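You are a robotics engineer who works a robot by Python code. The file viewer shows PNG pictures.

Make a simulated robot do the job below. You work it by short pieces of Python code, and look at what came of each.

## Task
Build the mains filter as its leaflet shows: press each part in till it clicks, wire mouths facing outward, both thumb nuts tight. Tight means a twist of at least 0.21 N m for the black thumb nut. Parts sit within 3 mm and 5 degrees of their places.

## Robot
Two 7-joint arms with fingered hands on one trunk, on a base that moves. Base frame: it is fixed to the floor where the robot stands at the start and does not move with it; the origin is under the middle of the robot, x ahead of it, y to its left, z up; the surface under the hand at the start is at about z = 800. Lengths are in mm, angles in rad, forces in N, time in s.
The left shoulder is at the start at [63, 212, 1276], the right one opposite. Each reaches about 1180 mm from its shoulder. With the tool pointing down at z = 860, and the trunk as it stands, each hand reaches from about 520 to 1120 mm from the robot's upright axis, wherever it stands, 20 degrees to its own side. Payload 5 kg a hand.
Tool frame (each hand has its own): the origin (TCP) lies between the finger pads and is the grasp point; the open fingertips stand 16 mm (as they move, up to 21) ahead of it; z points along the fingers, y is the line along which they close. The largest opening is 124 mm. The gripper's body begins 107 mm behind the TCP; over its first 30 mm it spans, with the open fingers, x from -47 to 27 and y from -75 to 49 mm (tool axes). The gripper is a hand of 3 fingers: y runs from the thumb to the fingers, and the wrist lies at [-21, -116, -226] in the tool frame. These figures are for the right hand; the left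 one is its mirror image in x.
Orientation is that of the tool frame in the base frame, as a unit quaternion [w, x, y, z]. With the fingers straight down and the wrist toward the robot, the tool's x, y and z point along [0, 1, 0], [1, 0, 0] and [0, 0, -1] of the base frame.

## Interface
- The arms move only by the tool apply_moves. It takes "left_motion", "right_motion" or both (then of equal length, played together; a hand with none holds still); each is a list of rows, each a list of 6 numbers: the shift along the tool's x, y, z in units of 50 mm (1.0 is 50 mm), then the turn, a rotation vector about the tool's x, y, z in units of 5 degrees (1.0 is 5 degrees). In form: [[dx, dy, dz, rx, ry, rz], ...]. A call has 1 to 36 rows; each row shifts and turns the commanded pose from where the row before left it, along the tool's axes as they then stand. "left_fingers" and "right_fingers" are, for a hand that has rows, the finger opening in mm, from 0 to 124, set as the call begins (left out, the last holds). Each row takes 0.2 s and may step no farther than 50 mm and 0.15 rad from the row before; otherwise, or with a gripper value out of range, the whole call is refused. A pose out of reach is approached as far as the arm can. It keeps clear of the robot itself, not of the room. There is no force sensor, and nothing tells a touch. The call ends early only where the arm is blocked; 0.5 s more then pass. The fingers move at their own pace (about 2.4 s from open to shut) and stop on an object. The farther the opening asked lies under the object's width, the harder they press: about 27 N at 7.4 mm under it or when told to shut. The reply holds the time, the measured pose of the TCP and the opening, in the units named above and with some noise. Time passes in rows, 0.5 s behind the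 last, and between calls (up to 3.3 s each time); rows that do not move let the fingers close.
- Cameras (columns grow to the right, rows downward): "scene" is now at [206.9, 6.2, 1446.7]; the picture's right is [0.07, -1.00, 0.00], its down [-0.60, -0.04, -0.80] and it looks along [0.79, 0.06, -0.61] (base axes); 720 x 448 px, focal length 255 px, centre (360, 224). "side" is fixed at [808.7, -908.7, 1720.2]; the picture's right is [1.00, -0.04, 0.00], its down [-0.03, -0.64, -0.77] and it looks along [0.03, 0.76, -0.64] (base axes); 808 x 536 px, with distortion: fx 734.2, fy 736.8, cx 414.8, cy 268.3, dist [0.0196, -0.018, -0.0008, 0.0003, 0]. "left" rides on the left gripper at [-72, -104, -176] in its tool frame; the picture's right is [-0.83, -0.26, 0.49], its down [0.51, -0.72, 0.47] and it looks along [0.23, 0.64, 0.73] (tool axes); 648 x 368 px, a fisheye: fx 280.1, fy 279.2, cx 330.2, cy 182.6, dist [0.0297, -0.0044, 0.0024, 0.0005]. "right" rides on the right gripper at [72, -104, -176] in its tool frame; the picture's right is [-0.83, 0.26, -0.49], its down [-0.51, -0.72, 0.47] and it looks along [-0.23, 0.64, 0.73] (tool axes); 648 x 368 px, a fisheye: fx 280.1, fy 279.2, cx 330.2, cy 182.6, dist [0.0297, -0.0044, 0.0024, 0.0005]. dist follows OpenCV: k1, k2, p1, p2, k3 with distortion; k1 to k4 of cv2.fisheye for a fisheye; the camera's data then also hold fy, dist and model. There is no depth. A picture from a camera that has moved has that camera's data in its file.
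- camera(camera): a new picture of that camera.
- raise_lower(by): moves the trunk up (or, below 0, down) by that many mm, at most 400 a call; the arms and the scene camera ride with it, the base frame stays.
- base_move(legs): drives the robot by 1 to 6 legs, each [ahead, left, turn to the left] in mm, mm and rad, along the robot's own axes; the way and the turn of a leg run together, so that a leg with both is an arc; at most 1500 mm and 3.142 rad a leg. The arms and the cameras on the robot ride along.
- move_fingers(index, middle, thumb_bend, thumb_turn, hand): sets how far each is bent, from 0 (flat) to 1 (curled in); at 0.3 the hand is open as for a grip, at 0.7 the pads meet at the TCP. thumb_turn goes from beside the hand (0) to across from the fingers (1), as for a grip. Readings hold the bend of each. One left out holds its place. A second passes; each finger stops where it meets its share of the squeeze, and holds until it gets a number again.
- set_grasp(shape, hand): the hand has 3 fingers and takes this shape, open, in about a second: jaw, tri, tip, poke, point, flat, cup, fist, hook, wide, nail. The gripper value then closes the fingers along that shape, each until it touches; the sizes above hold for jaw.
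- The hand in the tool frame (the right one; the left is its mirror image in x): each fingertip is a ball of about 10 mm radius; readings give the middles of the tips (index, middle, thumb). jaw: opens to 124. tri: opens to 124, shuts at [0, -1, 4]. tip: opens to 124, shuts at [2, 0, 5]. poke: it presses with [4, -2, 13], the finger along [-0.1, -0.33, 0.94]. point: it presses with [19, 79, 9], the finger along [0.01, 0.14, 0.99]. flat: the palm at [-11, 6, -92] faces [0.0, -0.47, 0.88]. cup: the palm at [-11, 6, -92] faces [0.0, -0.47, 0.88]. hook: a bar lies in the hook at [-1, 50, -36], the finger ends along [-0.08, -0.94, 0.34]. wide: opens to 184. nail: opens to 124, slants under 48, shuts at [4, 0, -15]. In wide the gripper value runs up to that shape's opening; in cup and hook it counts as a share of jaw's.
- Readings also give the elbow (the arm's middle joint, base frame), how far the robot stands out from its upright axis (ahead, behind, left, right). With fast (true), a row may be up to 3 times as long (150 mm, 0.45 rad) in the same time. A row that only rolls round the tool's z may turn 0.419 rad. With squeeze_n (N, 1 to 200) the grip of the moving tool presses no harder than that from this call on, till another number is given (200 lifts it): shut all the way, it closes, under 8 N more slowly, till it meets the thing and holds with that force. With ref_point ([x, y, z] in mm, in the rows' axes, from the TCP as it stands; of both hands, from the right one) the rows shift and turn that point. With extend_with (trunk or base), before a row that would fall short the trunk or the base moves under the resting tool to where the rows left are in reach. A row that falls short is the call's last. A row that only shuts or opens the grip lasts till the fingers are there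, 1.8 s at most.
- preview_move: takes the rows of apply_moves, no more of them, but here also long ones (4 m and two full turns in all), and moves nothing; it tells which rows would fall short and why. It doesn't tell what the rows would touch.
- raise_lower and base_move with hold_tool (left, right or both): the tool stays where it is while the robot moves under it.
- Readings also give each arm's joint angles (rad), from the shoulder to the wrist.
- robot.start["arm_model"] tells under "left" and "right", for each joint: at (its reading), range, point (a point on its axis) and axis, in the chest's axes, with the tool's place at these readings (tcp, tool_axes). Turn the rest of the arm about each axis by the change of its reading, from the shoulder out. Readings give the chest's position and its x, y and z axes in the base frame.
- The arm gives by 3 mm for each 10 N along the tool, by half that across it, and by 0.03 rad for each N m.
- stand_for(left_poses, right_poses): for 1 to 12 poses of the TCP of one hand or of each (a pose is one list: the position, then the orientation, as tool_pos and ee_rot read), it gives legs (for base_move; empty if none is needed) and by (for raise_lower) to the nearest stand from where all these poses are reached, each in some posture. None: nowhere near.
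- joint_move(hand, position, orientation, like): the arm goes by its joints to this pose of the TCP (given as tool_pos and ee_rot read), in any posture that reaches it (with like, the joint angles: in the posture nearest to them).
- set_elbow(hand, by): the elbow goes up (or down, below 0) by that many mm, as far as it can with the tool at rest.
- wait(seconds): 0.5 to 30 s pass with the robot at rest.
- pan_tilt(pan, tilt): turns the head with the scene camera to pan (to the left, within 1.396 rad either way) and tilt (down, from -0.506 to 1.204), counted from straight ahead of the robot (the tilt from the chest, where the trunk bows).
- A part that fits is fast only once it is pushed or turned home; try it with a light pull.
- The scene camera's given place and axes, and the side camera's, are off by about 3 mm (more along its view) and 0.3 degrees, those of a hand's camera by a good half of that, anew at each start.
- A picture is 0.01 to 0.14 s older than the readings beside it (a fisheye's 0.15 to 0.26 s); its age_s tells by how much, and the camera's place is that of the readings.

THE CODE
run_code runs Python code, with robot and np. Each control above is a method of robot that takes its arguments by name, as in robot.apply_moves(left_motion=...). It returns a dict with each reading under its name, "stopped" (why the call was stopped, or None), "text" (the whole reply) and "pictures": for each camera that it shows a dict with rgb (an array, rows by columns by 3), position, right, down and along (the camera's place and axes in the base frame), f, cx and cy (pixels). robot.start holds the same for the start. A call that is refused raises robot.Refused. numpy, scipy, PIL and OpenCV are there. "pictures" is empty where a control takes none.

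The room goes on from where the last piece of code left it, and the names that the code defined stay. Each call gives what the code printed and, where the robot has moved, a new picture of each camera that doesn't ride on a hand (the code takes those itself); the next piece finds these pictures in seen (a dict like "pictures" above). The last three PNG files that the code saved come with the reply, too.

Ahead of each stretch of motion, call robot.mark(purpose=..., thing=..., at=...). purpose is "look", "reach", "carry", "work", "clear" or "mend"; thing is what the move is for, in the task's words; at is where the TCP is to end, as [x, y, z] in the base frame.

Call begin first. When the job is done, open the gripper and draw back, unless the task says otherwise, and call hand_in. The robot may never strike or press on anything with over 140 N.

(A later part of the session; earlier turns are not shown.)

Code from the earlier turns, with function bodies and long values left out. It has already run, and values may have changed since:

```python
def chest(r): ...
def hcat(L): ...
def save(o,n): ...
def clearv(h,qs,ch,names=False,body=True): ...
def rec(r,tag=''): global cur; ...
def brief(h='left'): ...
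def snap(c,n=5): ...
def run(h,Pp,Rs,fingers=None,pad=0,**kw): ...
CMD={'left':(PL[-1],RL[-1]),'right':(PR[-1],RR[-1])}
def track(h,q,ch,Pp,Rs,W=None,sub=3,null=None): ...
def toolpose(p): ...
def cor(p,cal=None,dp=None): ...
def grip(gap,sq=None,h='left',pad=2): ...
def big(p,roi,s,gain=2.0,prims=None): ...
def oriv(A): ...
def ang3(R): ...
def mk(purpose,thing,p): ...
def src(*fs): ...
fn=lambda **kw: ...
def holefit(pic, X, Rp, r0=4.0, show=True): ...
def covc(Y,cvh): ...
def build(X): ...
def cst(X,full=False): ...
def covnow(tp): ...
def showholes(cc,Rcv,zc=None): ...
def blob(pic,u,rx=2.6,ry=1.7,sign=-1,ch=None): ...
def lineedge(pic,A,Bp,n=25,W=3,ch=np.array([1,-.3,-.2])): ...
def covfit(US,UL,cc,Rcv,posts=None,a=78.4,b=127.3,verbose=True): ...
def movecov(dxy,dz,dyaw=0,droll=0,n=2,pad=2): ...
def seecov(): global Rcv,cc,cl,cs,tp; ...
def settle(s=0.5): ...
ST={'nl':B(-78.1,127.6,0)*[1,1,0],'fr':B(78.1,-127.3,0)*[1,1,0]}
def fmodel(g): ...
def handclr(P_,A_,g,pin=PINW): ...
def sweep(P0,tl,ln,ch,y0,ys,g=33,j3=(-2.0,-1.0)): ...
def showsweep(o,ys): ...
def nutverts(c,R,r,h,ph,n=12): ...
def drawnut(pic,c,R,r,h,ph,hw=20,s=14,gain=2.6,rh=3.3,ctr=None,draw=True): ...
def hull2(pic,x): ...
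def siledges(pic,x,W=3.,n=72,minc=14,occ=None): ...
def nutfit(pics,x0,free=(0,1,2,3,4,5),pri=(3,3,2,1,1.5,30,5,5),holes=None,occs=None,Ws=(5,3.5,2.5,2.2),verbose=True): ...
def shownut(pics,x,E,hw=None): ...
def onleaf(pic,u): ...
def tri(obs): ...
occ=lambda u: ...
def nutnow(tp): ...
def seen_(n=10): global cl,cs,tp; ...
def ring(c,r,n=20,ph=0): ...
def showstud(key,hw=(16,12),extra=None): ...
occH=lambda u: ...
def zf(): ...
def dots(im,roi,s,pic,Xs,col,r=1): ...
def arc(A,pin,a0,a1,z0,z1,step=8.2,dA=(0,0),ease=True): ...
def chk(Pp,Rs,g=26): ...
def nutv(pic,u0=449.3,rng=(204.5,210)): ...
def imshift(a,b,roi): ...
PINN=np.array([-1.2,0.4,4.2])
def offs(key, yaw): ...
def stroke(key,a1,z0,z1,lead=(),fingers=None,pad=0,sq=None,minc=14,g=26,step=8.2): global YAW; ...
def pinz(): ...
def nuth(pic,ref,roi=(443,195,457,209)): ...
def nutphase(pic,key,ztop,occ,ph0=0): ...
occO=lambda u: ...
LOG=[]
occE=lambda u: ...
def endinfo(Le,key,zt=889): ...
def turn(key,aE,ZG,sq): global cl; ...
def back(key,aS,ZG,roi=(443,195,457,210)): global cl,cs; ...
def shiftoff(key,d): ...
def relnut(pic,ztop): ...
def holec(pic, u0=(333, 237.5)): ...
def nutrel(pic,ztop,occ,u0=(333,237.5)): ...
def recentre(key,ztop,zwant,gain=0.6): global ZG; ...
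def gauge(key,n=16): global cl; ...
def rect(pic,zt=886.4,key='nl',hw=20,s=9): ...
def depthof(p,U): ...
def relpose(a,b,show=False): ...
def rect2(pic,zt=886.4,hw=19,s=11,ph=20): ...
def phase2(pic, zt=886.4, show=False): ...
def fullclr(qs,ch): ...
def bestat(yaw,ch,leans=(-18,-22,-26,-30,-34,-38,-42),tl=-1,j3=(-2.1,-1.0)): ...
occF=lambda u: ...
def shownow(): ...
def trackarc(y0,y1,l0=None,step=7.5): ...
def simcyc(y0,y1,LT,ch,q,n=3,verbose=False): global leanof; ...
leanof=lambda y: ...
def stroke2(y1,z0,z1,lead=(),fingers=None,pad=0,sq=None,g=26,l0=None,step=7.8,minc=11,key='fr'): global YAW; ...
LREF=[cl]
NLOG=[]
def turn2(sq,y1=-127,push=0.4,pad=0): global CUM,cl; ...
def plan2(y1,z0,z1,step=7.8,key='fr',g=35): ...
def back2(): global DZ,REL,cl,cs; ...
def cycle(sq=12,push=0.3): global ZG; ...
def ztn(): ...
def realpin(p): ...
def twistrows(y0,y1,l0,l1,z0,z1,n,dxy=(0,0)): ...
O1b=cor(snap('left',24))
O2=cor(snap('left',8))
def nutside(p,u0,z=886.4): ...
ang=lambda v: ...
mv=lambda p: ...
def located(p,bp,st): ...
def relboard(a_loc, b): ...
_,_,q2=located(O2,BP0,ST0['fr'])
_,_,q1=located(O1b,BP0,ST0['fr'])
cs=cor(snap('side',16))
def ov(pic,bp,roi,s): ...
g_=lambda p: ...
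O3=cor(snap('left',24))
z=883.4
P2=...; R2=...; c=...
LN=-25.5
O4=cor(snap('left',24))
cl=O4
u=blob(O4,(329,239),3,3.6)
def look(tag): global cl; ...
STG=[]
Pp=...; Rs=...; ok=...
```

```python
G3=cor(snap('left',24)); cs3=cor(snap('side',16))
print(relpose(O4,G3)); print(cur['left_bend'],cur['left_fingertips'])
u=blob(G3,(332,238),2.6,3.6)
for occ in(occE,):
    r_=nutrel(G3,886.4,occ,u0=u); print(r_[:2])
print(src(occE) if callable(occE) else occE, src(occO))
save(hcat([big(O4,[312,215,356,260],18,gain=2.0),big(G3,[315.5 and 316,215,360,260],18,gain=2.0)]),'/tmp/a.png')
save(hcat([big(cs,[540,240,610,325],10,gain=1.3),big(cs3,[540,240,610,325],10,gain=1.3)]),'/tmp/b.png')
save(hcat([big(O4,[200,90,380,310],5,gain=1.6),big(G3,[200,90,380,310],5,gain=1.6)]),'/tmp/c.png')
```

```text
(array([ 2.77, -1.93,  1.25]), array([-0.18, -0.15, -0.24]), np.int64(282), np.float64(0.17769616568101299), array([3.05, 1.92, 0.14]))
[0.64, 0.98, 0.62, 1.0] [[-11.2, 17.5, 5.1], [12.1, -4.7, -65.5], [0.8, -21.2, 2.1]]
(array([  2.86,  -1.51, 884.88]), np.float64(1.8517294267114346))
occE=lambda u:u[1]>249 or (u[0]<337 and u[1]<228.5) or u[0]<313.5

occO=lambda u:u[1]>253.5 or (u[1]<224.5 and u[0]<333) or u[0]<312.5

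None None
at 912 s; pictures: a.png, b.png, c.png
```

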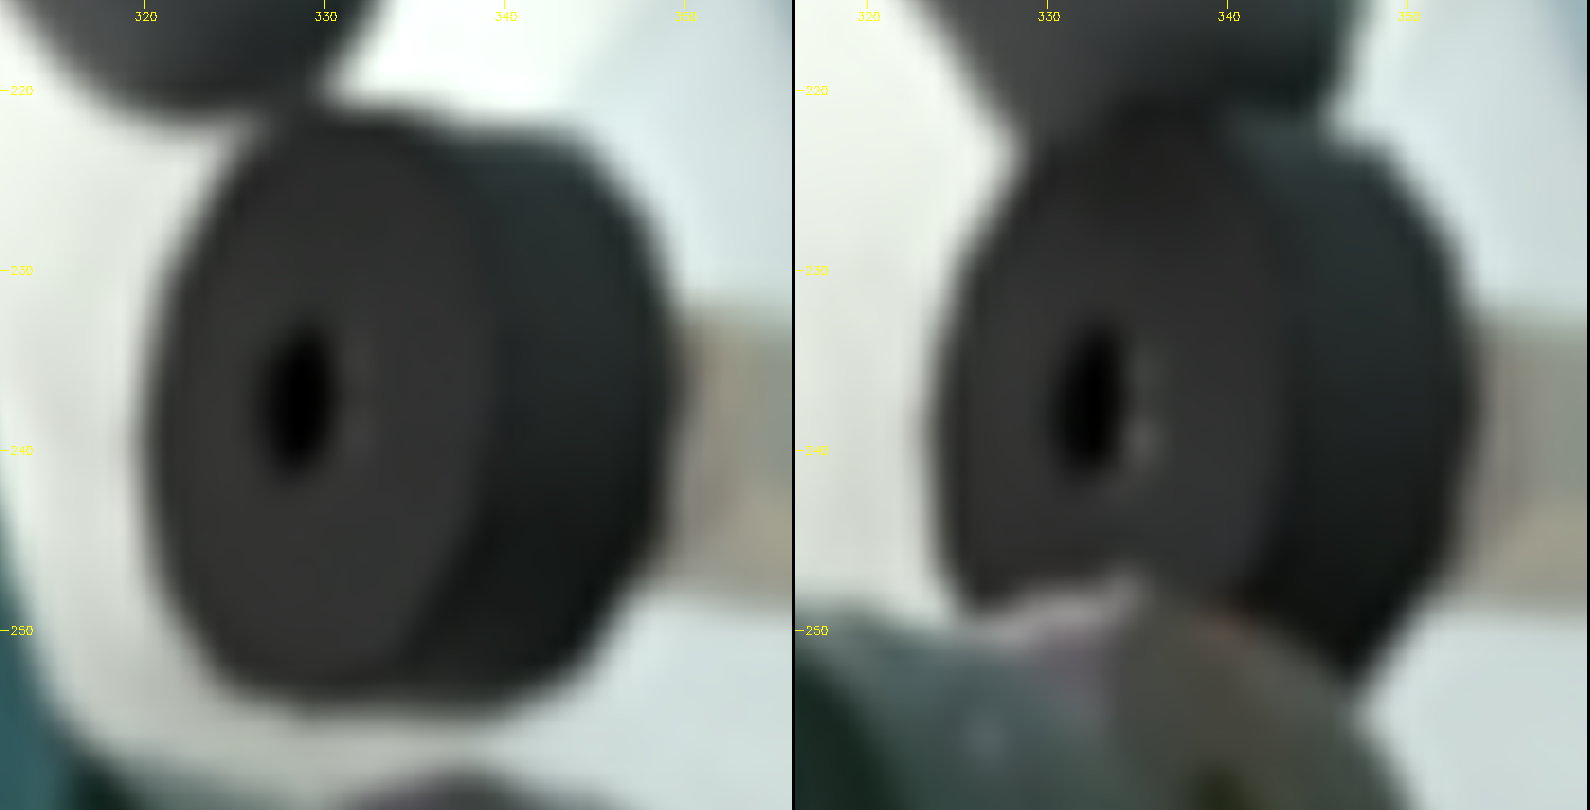

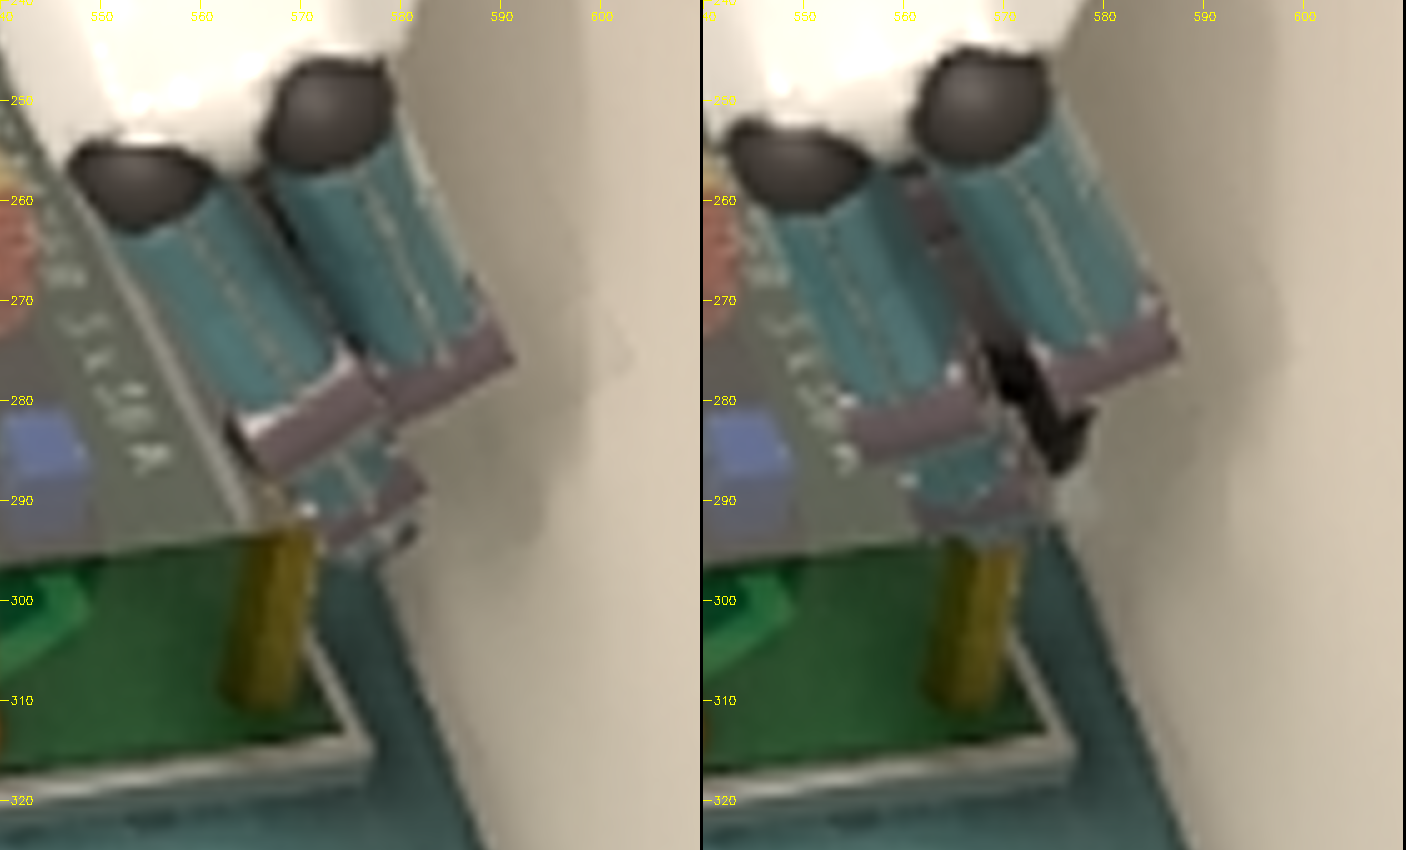

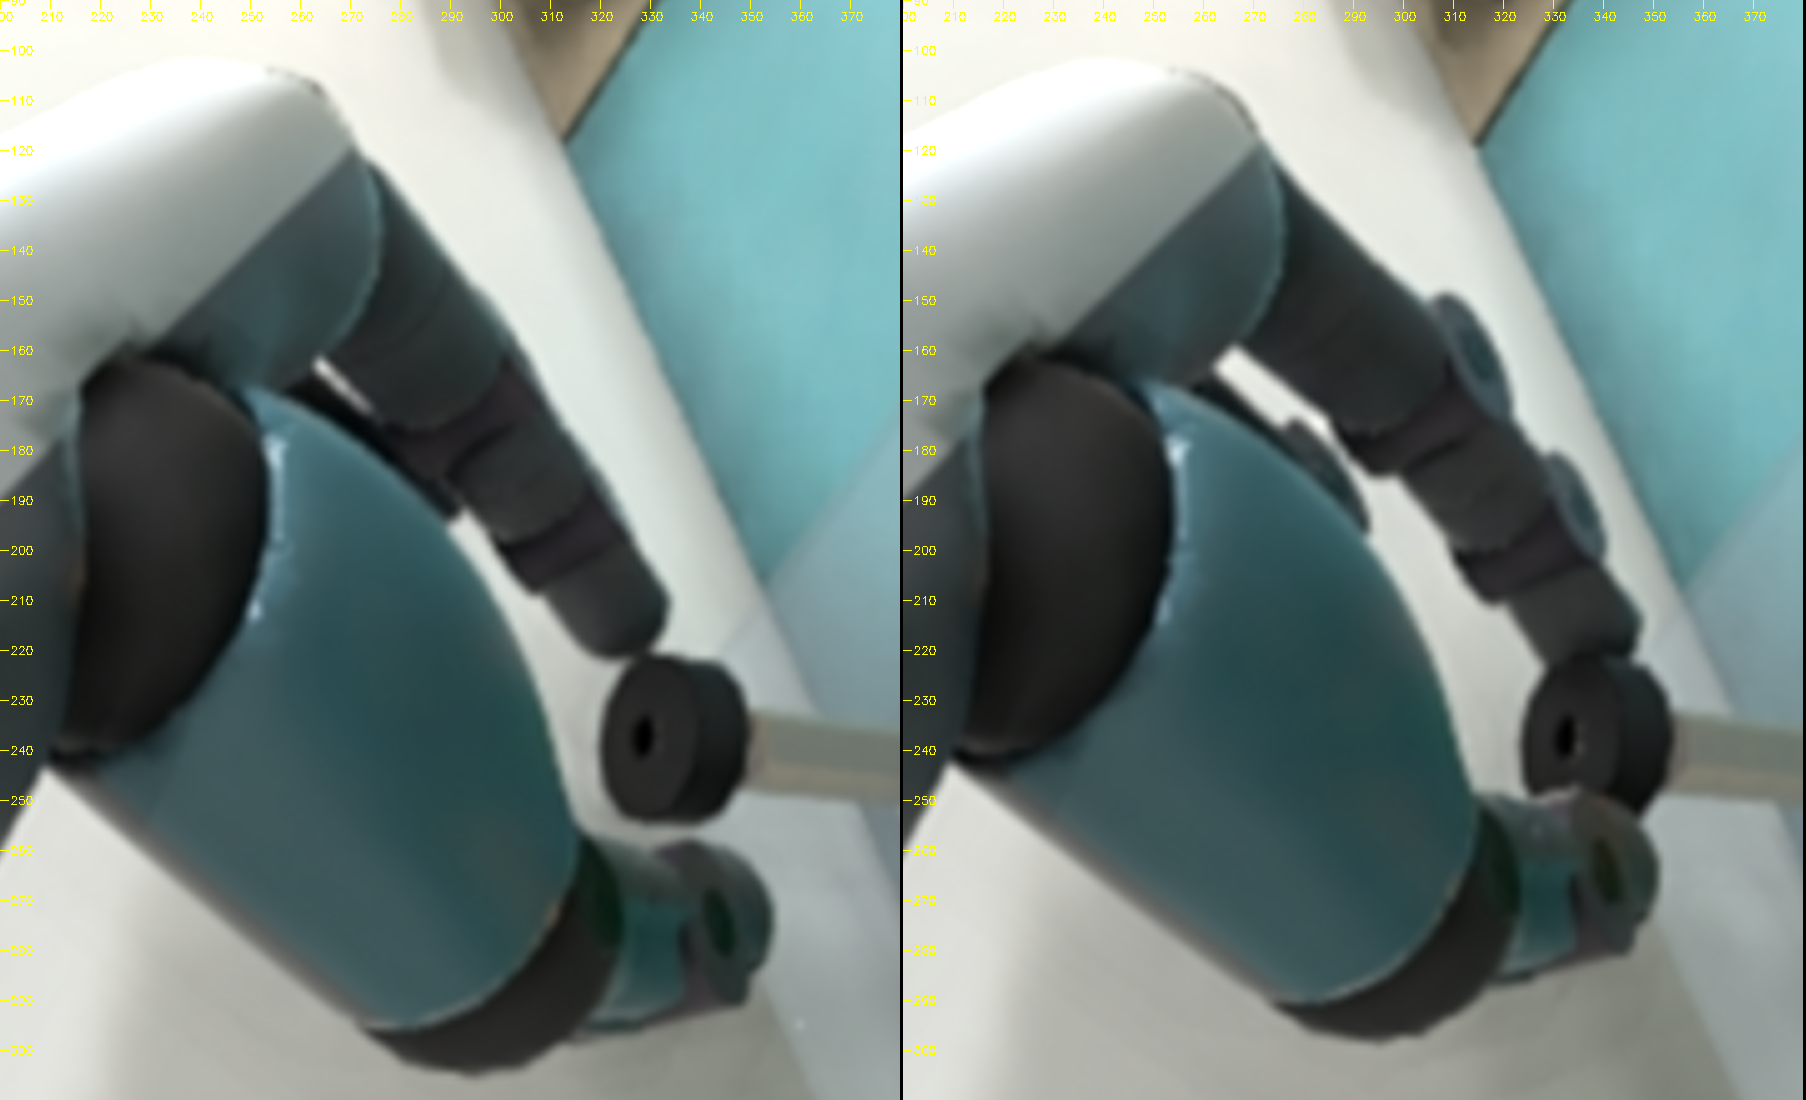

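```python
grip(35,pad=2); O5=cor(snap('left',24)); cl=O5; brief()
print(relpose(O5,G3)); print(relpose(O4,O5)); print(np.array(cur['left_fingertips']))
u=blob(O5,(329,238),3,3.6); print(u,nutrel(O5,886.4,occO,u0=u)[:2],phase2(O5,886.4))
save(hcat([big(O4,[312,215,356,260],18,gain=2.0),big(O5,[312,215,356,260],18,gain=2.0)]),'/tmp/a.png')
```

```text
t 914.0 stop None | left [1125.6, 35.9, 886.3] gap 33.5 q [ 1.35  0.88 -1.51  1.11  2.24 -0.82 -1.93] E [633.9, 218.2, 1243.4] clr 25 pip/Bwall chest [307.4, -340.7, 1372.1]
(array([ 1.86, -0.63,  0.61]), array([-0.23, -0.06,  0.1 ]), np.int64(296), np.float64(0.11996084992863132), array([1.95, 0.62, 0.28]))
(array([ 0.89, -1.3 ,  0.68]), array([ 0.06, -0.1 , -0.35]), np.int64(288), np.float64(0.13307206802711846), array([ 1.1,  1.3, -0.2]))
[[ -0.7  27.9   4.5]
 [ 12.1  -4.4 -57.1]
 [ -0.6 -27.7   4. ]]
[330.28 237.9 ] (array([  1.39,  -1.03, 883.84]), np.float64(0.4850649665631592)) (np.float64(1.1), np.float64(0.08), np.float64(0.1))
at 914 s; pictures: scene, side, a.png
```

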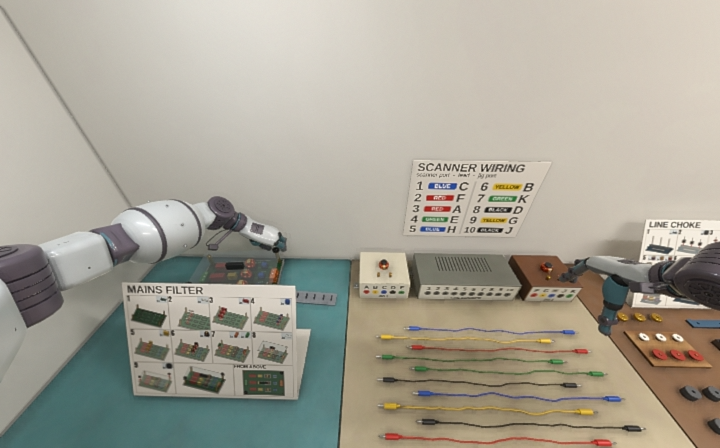

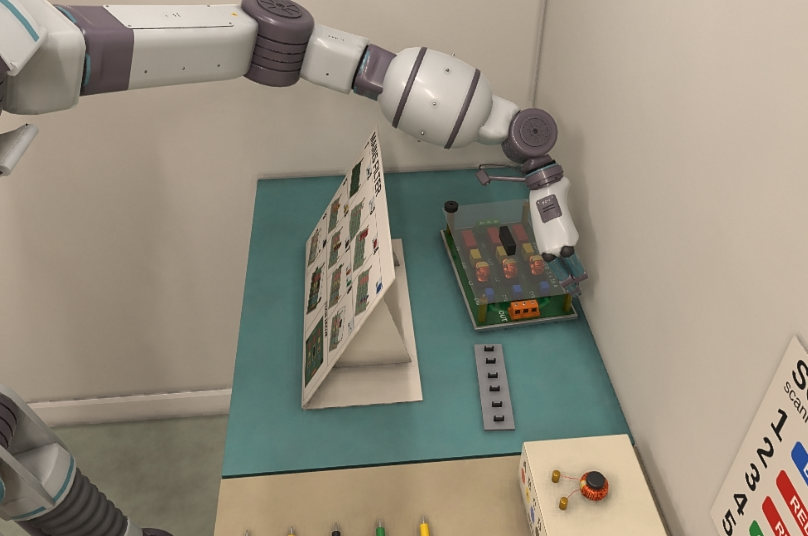

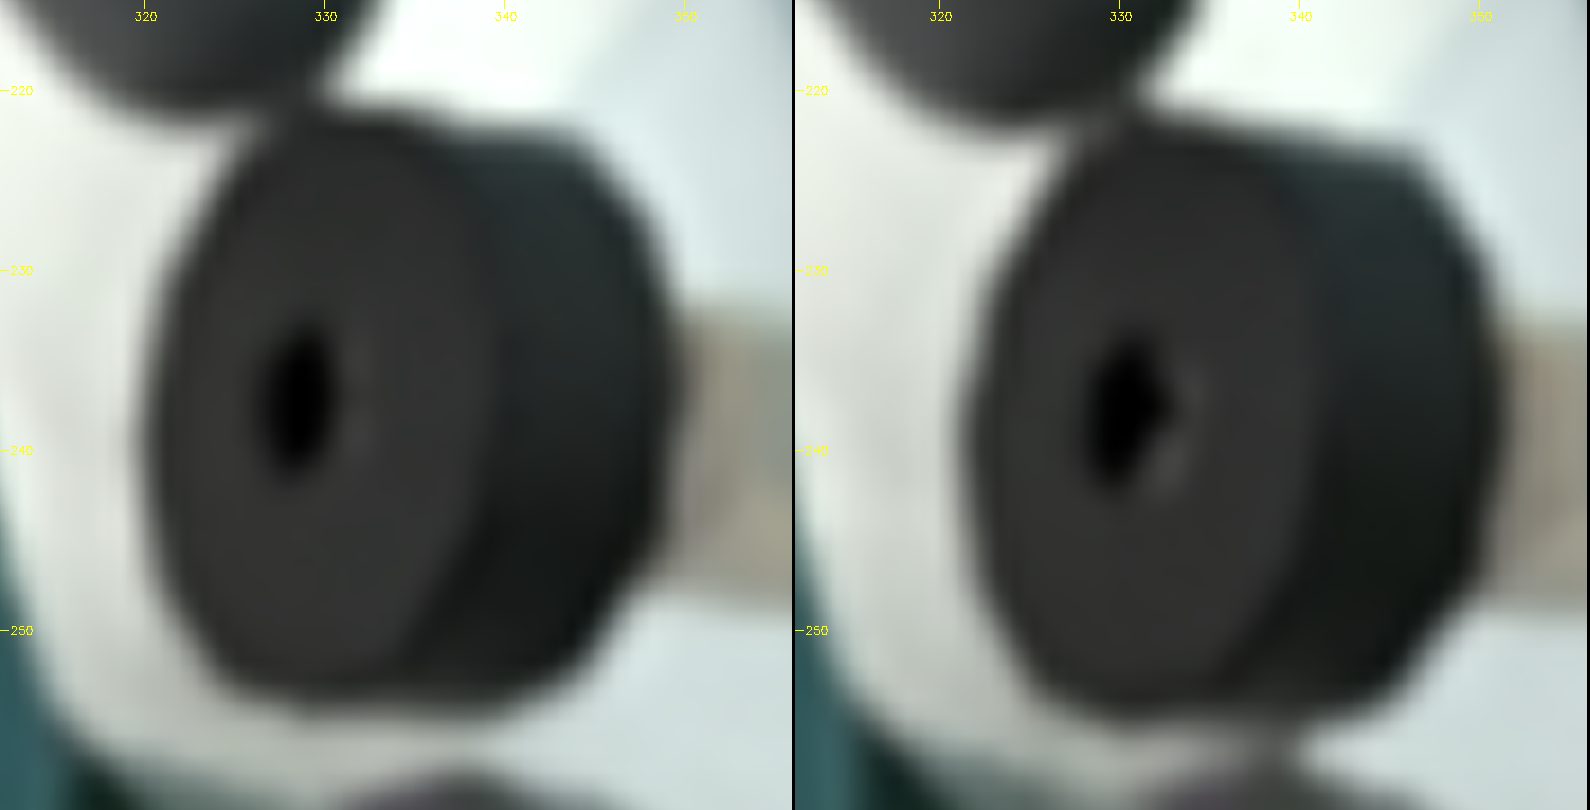

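```python
P2,R2=twistrows(-90,-108,LN,-28,884.6,884.6,3,dxy=-offs('fr',-90)+[2.4,0]); c,m=chk(P2,R2); assert c>13
mk('work','thumb nut',ST['fr']+[0,0,888]); STG=[]
grip(0,sq=18,pad=1); ok=look('shut')
if ok:
    Pp,Rs=twistrows(-90,-100,LN,-26.5,z,z,3); Pp=[p+np.array([1.0,-0.1,0])*(i+1)/3 for i,p in enumerate(Pp)]; run('left',Pp,Rs,None,1); YAW=-100; ok=look('10 deg')
save(hcat([big(p,[300,205,366,275],9,gain=1.5) for p in [O5]+STG]),'/tmp/a.png'); print(ok)
```

```text
rows 3 clr 17 palm/Bwall fingers 11 margin 0.56 [ 1.34  0.79 -1.45  0.91  2.3  -1.12 -2.27]
Traceback (most recent call last):
  File "code523", line 1, in <module>
    P2,R2=twistrows(-90,-108,LN,-28,884.6,884.6,3,dxy=-offs('fr',-90)+[2.4,0]); c,m=chk(P2,R2); assert c>13
                                                                                                       ^^^^
AssertionError
at 914 s; pictures: none, as the robot has not moved
```

```python
mk('work','thumb nut',ST['fr']+[0,0,888]); STG=[]
grip(0,sq=18,pad=1); ok=look('shut')
if ok:
    Pp,Rs=twistrows(-90,-100,LN,-26.5,z,z,3); Pp=[p+np.array([1.0,-0.1,0])*(i+1)/3 for i,p in enumerate(Pp)]; run('left',Pp,Rs,None,1); YAW=-100; ok=look('10 deg')
save(hcat([big(p,[300,205,366,275],9,gain=1.5) for p in [O5]+STG]),'/tmp/a.png'); print(ok)
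```

```text
shut t 915.5 idx [-1.9 20.1  4.7] thb [ -0.3 -20.6   3.1] gap 22.4 pin [  1.5  -0.5 883.5] hole [330.6 237.4]
10 deg t 916.7 idx [-1.9 20.1  4.7] thb [ -2.2 -20.8   3.2] gap 22.0 pin [  2.3  -0.1 884.4] hole [331.7 236.5]
True
at 917 s; pictures: scene, side, a.png
```

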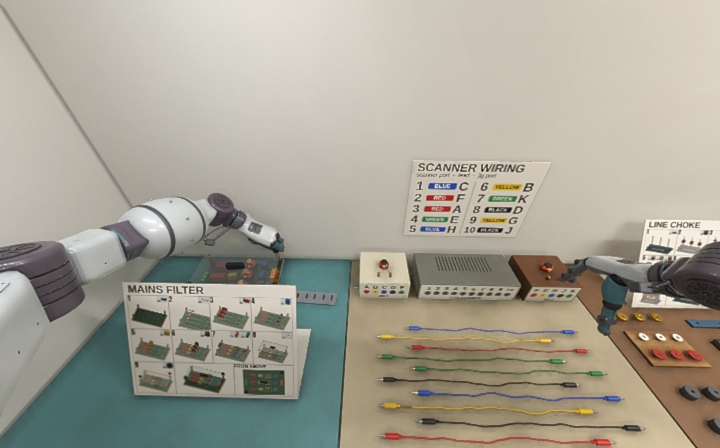

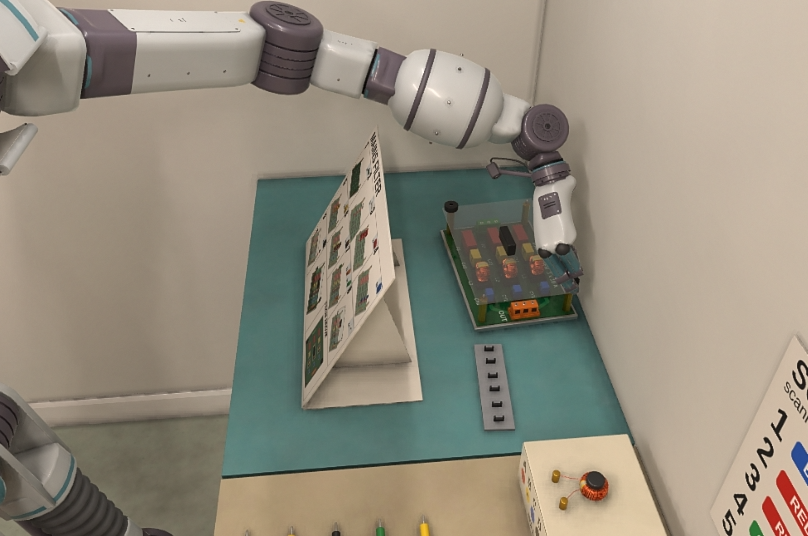

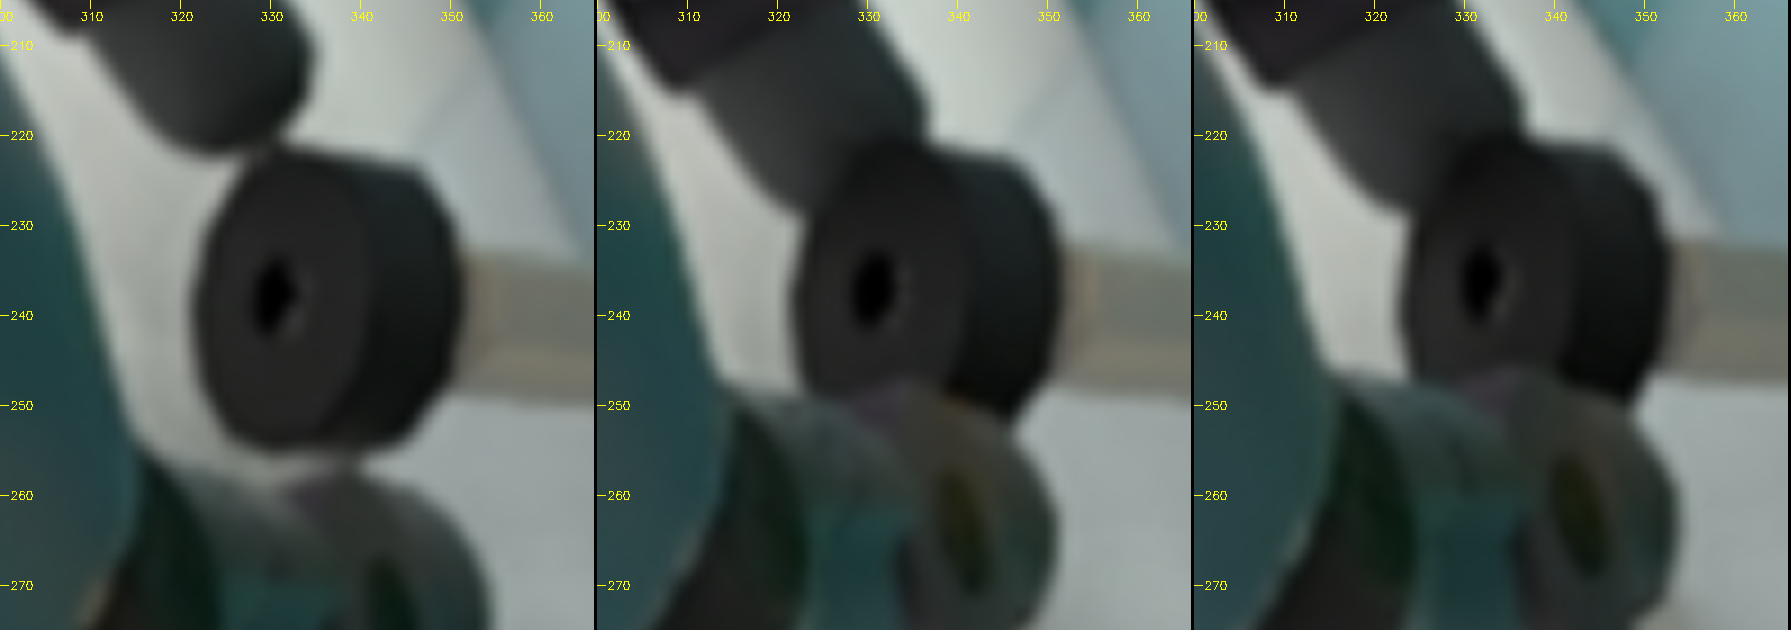

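```python
Pp,Rs=twistrows(-100,-110,-26.5,-29,z,z,3); Pp=[p+np.array([1.0,-0.1,0]) for i,p in enumerate(Pp)]
dp=np.array([-0.7,0.9,1.0]); c,m=chk([p+dp for p in Pp],Rs); assert c>9
run('left',Pp,Rs,None,3); YAW=-110; ok=look('20 deg'); brief()
G4=cor(snap('left',24)); print(nutrel(G4,886.4,occE,u0=blob(G4,(331,237),2.6,3.6))[:2])
save(hcat([big(p,[300,205,366,275],9,gain=1.5) for p in STG]),'/tmp/a.png'); print(ok)
```

```text
rows 3 clr 17 palm/Bwall fingers 9 margin 0.54 [ 1.33  0.78 -1.45  0.88  2.32 -1.14 -2.32]
20 deg t 917.9 idx [-1.1 20.6  5.4] thb [ -1.  -19.7   3. ] gap 22.5 pin [  2.1   1.2 884.7] hole [330.9 235.8]
t 917.9 stop None | left [1127.2, 36.6, 888.7] gap 22.5 q [ 1.32  0.78 -1.44  0.88  2.31 -1.14 -2.33] E [660.7, 184.0, 1228.6] clr 17 palm/Bwall chest [306.4, -341.6, 1373.7]
(array([  2.14,   0.  , 884.69]), np.float64(25.69215077125792))
True
at 918 s; pictures: scene, side, a.png
```

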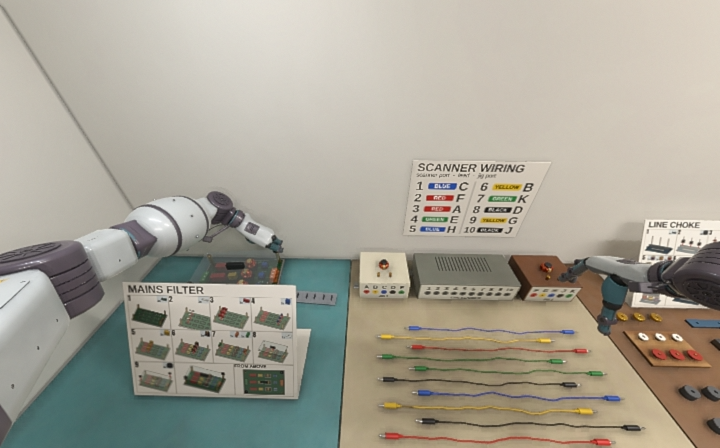

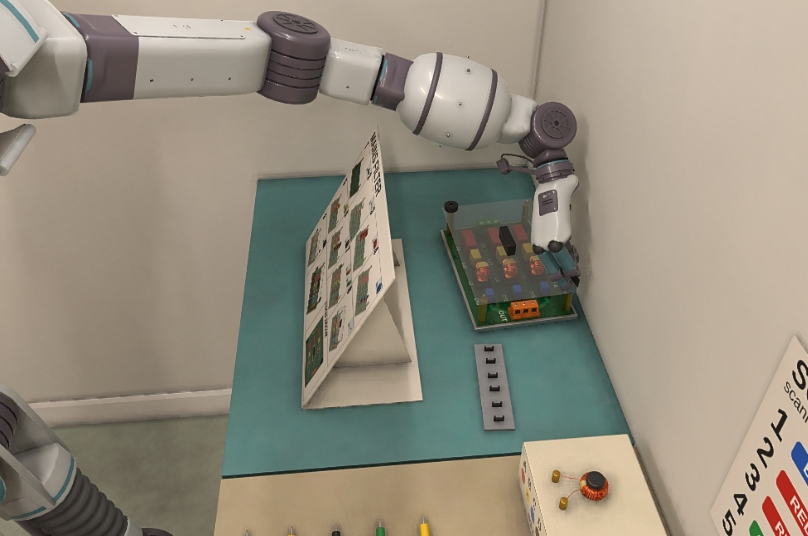

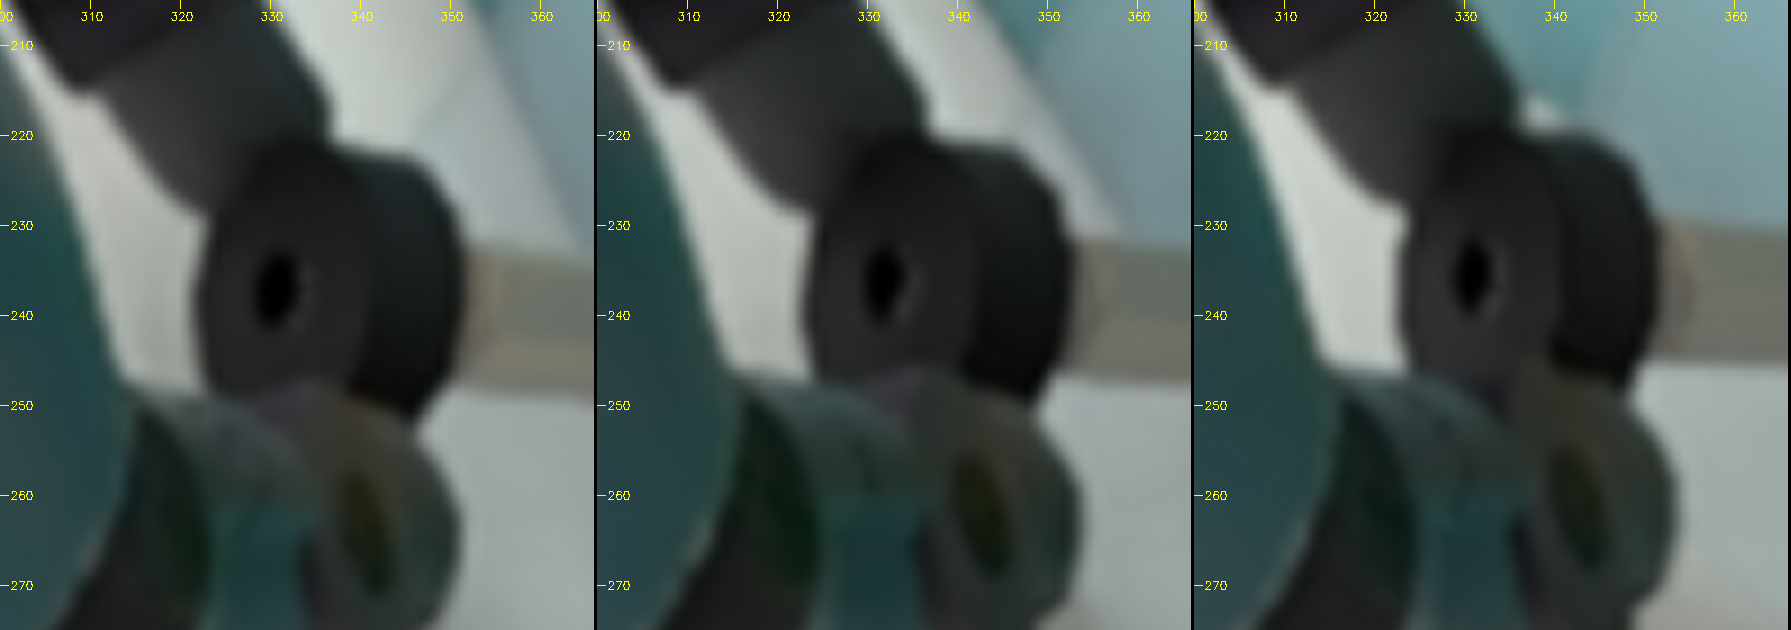

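```python
grip(31,pad=2); O6=cor(snap('left',24)); cl=O6; brief()
print(relpose(O6,G4)); print(np.array(cur['left_fingertips']))
u=blob(O6,(330,237),2.6,3.6); print(u,nutrel(O6,886.4,occO,u0=u)[:2],nutrel(O6,886.4,occE,u0=u)[:2],phase2(O6,886.4))
save(hcat([big(G4,[312,213,356,258],18,gain=2.0),big(O6,[312,213,356,258],18,gain=2.0)]),'/tmp/a.png')
r_=nutrel(O6,886.4,occO,u0=u); save(shownut([cor(O6['raw'],dp=np.zeros(6))],r_[2],r_[3]),'/tmp/b.png')
```

```text
t 919.8 stop None | left [1127.8, 36.3, 888.7] gap 29.7 q [ 1.32  0.78 -1.44  0.88  2.31 -1.14 -2.33] E [660.8, 185.4, 1229.0] clr 17 palm/Bwall chest [306.4, -341.9, 1373.7]
(array([-0.13,  0.63, -0.11]), array([-0.04, -0.07,  0.17]), np.int64(317), np.float64(0.07253112129649253), array([-0.35, -0.55, -0.07]))
[[ -2.1  25.    5.2]
 [ 11.9  -3.2 -57. ]
 [ -1.5 -25.6   3.9]]
[331.18 236.21] (array([  2.54,  -1.07, 884.32]), np.float64(28.6681183639434)) (array([  2.51,  -1.11, 884.32]), np.float64(28.847414977659252)) (np.float64(26.6), np.float64(0.11), np.float64(0.07))
at 920 s; pictures: scene, side, a.png, b.png
```

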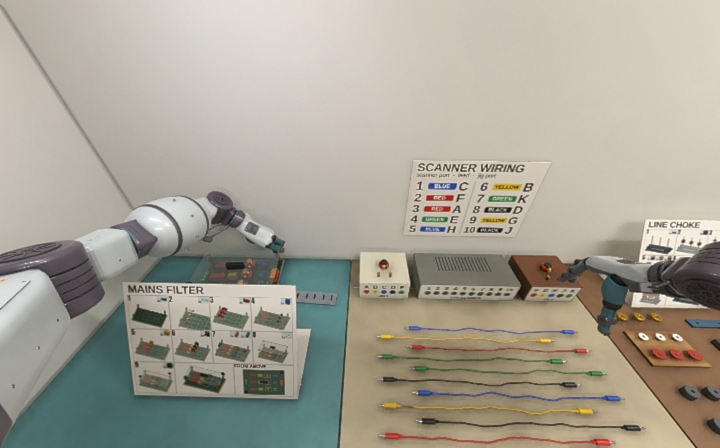

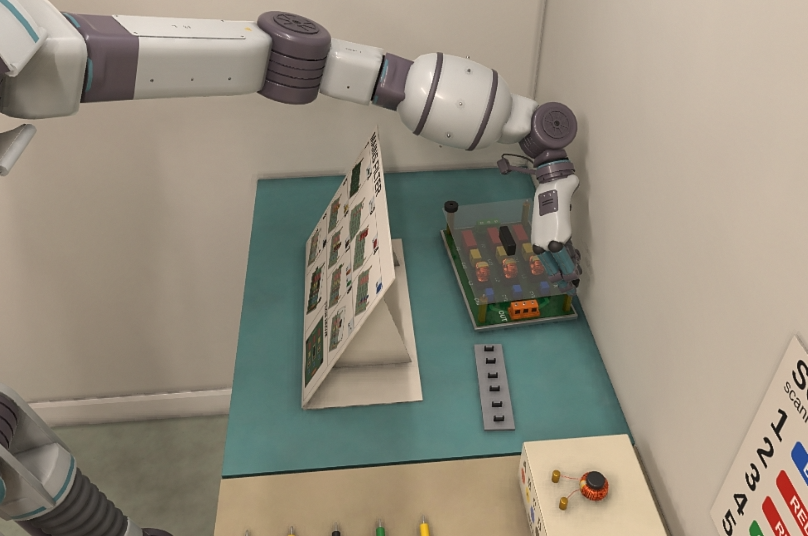

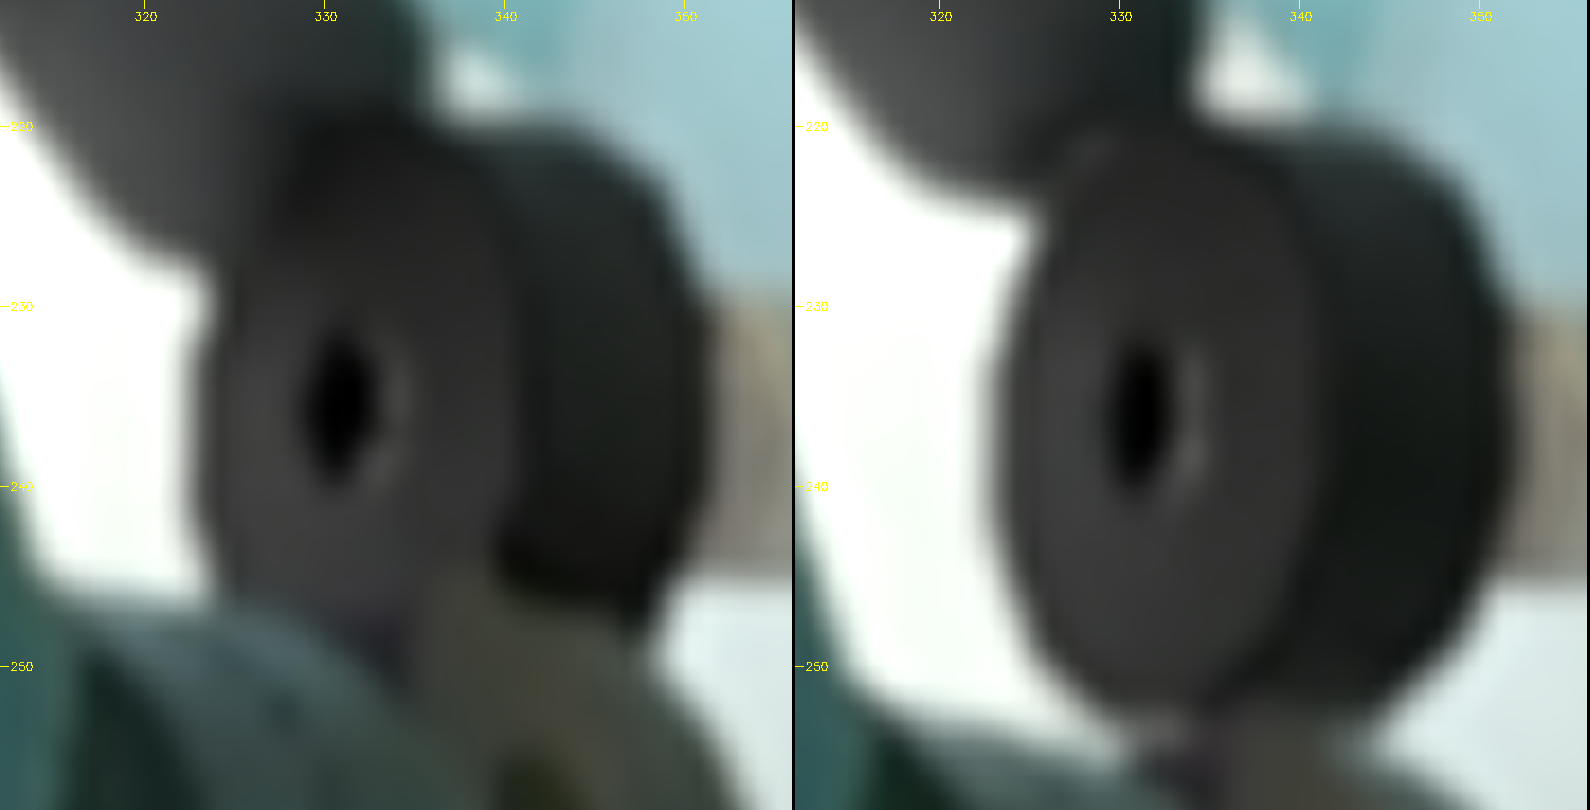

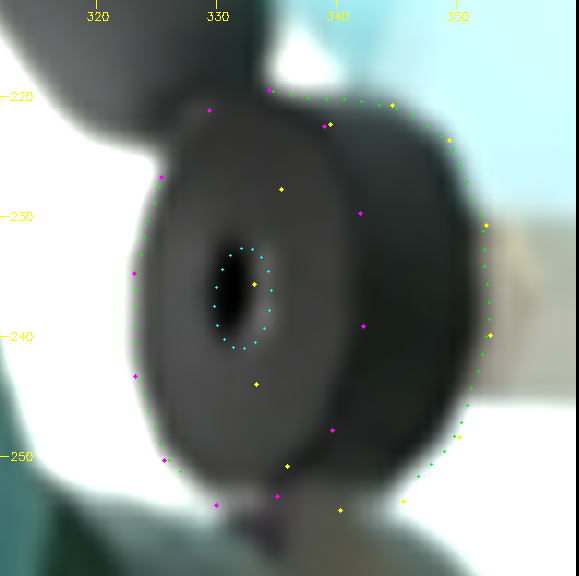

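```python
n=len(LREF)-1; out=[]
for k in range(2,n+1,2):
    zt=max(886.4,890.5-max(0,k*64.6-95)/360); pe=NLOG[-(n-k)-1]; po=LREF[k]
    try: out.append((k,round(nutrel(pe,zt,occE,u0=blob(pe,(328,238),2.2,4)+[.7,.3])[1],1),round(nutrel(po,zt,occO,u0=blob(po,(328,237),3.6,3.6))[1],1)))
    except Exception as e: print(k,e)
print([(k,float(a),float(b)) for k,a,b in out])
for nme,p,oc in[('O3',O3,occO),('O4',O4,occO),('G3',G3,occE),('O5',O5,occO),('shut',STG[0],occE),('10',STG[1],occE),('20',STG[2],occE),('O6',O6,occO)]:
    print(nme,round(nutrel(p,886.4,oc,u0=blob(p,(331,237),2.6,3.6)+[.7,.3])[1],1))
print([ (L['left_bend'],L['left_fingertips'][1]) for L in LOG[-8:]])
```

```text
[(2, 7.1, 8.4), (4, 6.1, 2.8), (6, 10.4, 14.5), (8, 6.2, 6.1), (10, 2.9, 4.5), (12, 1.9, 27.1), (14, 8.4, 8.0), (16, 11.7, 7.1), (18, 3.3, 5.1), (20, 26.6, 27.9), (22, 9.3, 10.1)]
O3 4.6
O4 5.2
G3 2.0
O5 0.5
shut 29.5
10 0.6
20 25.8
O6 26.0
[([0.57, 0.93, 0.58, 1.0], [12.2, -4.4, -57.0]), ([0.57, 0.93, 0.58, 1.0], [12.2, -4.4, -57.0]), ([0.64, 0.98, 0.62, 1.0], [12.1, -4.7, -65.5]), ([0.57, 0.93, 0.6, 1.0], [12.1, -4.4, -57.1]), ([0.63, 0.98, 0.63, 1.0], [11.8, -3.8, -66.8]), ([0.62, 1.0, 0.63, 1.0], [11.7, -2.8, -70.4]), ([0.62, 1.0, 0.63, 1.0], [11.7, -2.8, -70.4]), ([0.59, 0.93, 0.6, 1.0], [11.9, -3.2, -57.0])]
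at 920 s; pictures: none, as the robot has not moved
```

```python
shiftoff('fr',(-0.7,0.3)); LN=-22.
p,R=CMD['left']; A0=p+R@PINN; A1=np.r_[ST['fr'][:2]+offs('fr',-90),z]
f=np.array([0.08,0.28,0.5,0.72,0.92,1]); A_=np.c_[-110+36*f,np.full(6,-1.),-29+(LN+29)*np.clip(f*1.25,0,1)]; Rs=list(oriv(A_)); Pp=[A0+(A1-A0)*min(1,2.5*a)-R_@PINN for a,R_ in zip(f,Rs)]
c,m=chk([p_+np.array([-0.7,0.9,1.0]) for p_ in Pp],Rs,33); assert c>7
mk('reach','thumb nut',ST['fr']+[0,0,888]); run('left',Pp,Rs,33,3); YAW=-74; brief()
O7=cor(snap('left',24)); cl=O7; u=blob(O7,(330,238),3,3.6)
print(u,nutrel(O7,886.4,occO,u0=u)[:2],phase2(O7,886.4))
tb,Rb,q3b,n,res=relboard(q2,O7); print('pin',(tb+Rb@PINN-ST['fr']).round(2),ang3(Rb).round(1),n,round(res,2))
save(hcat([big(O2,[306,212,362,265],14,gain=1.7),big(O7,[306,212,362,265],14,gain=1.7)]),'/tmp/a.png')
```

```text
rows 6 clr 13 pip/Bwall fingers 10 margin 0.56 [ 1.41  0.91 -1.63  1.21  2.12 -0.62 -1.51]
t 921.7 stop None | left [1125.6, 36.2, 888.3] gap 31.3 q [ 1.43  0.91 -1.66  1.22  2.14 -0.61 -1.53] E [628.4, 228.0, 1271.5] clr 13 pip/Bwall chest [307.2, -341.3, 1372.0]
[330.1 238.1] (array([  0.22,  -0.32, 884.69]), np.float64(24.084509644761237)) (np.float64(25.2), np.float64(0.16), np.float64(0.23))
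pin [  0.08  -0.2  884.94] [-74.6  -1.8 -23.3] 176 0.99
at 922 s; pictures: scene, side, a.png
```

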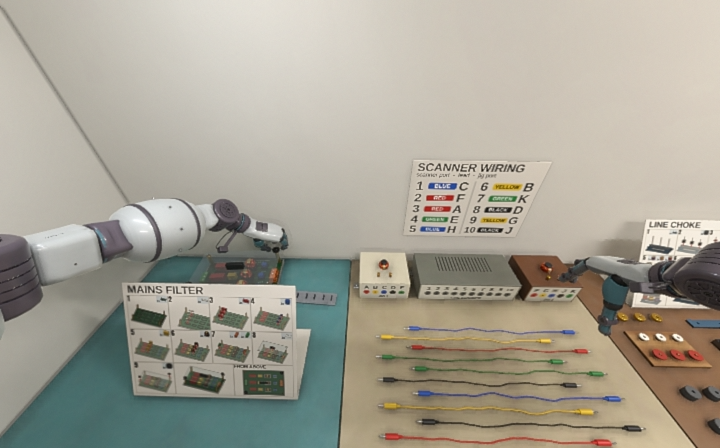

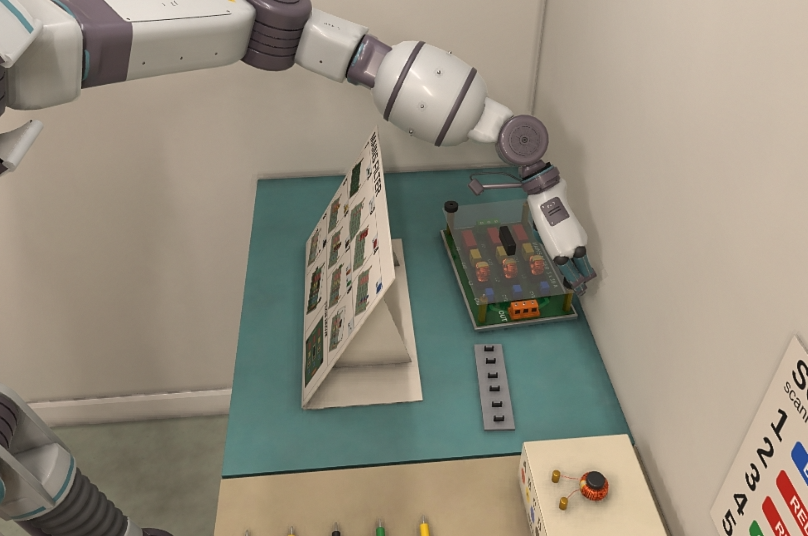

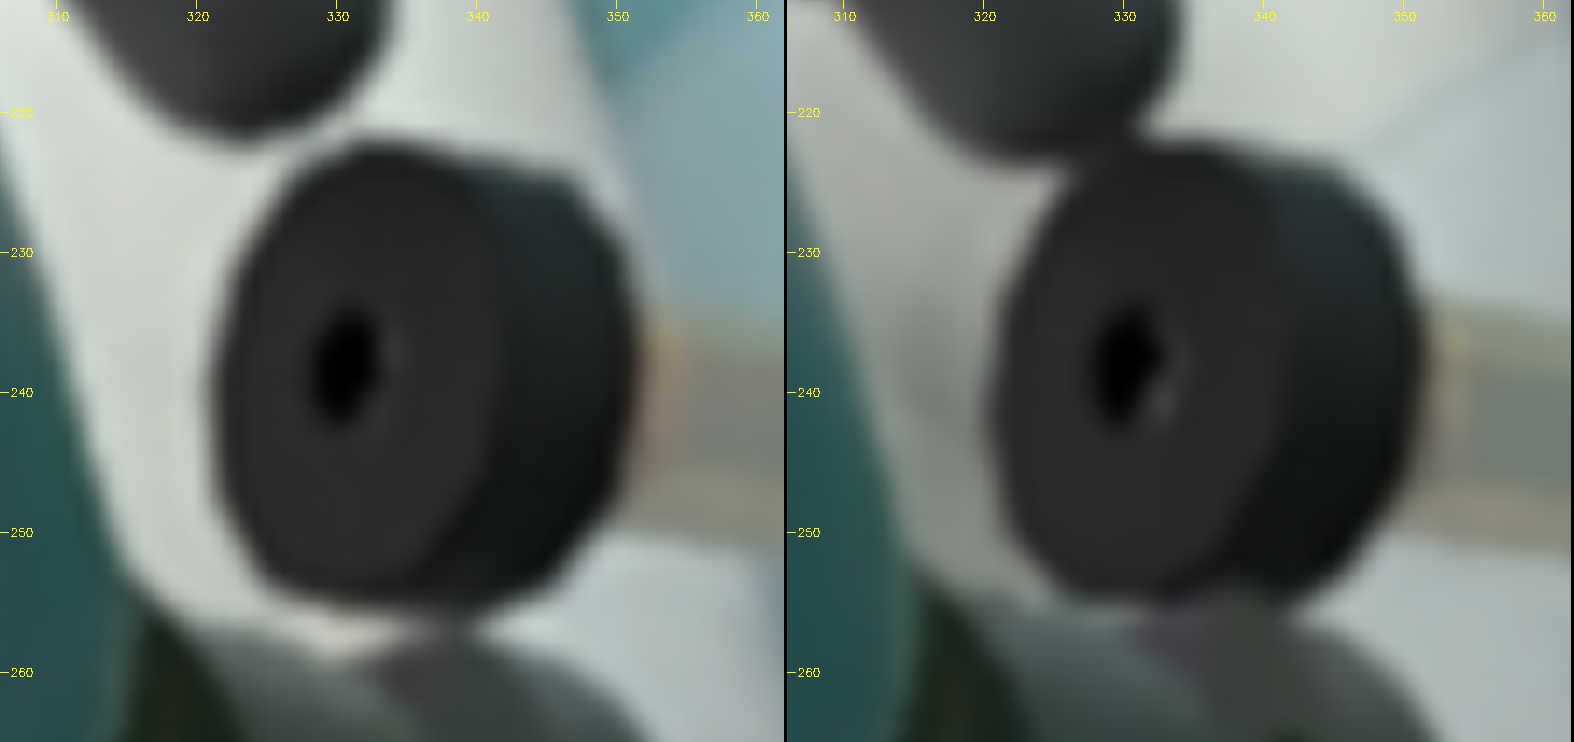

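```python
mk('work','thumb nut',ST['fr']+[0,0,888]); STG=[]
grip(0,sq=27,pad=2); ok=look('shut'); print(relpose(O7,cl))
xh=np.array([np.cos(np.radians(12)),np.sin(np.radians(12)),0])
if ok:
    Pp,Rs=twistrows(-74,-83,LN,LN,z,z,3); Pp=[p+xh*1.1*(i+1)/3 for i,p in enumerate(Pp)]; run('left',Pp,Rs,None,1); YAW=-83; ok=look('9 deg')
save(hcat([big(p,[300,205,366,275],9,gain=1.5) for p in [O7]+STG]),'/tmp/a.png'); print(ok)
```

```text
shut t 923.3 idx [-1.7 18.9  4.6] thb [  0.5 -21.9   3.2] gap 21.1 pin [  0.4  -0.5 884.4] hole [330.9 239.4]
(array([ 0.37, -1.12,  0.2 ]), array([0.03, 0.01, 0.04]), np.int64(225), np.float64(0.1316265206197329), array([ 0.12,  1.18, -0.15]))
9 deg t 924.2 idx [-1.7 18.9  4.6] thb [ -1.4 -20.1   3.3] gap 21.1 pin [  1.4   0.4 885.5] hole [331.7 238.5]
True
at 924 s; pictures: scene, side, a.png
```

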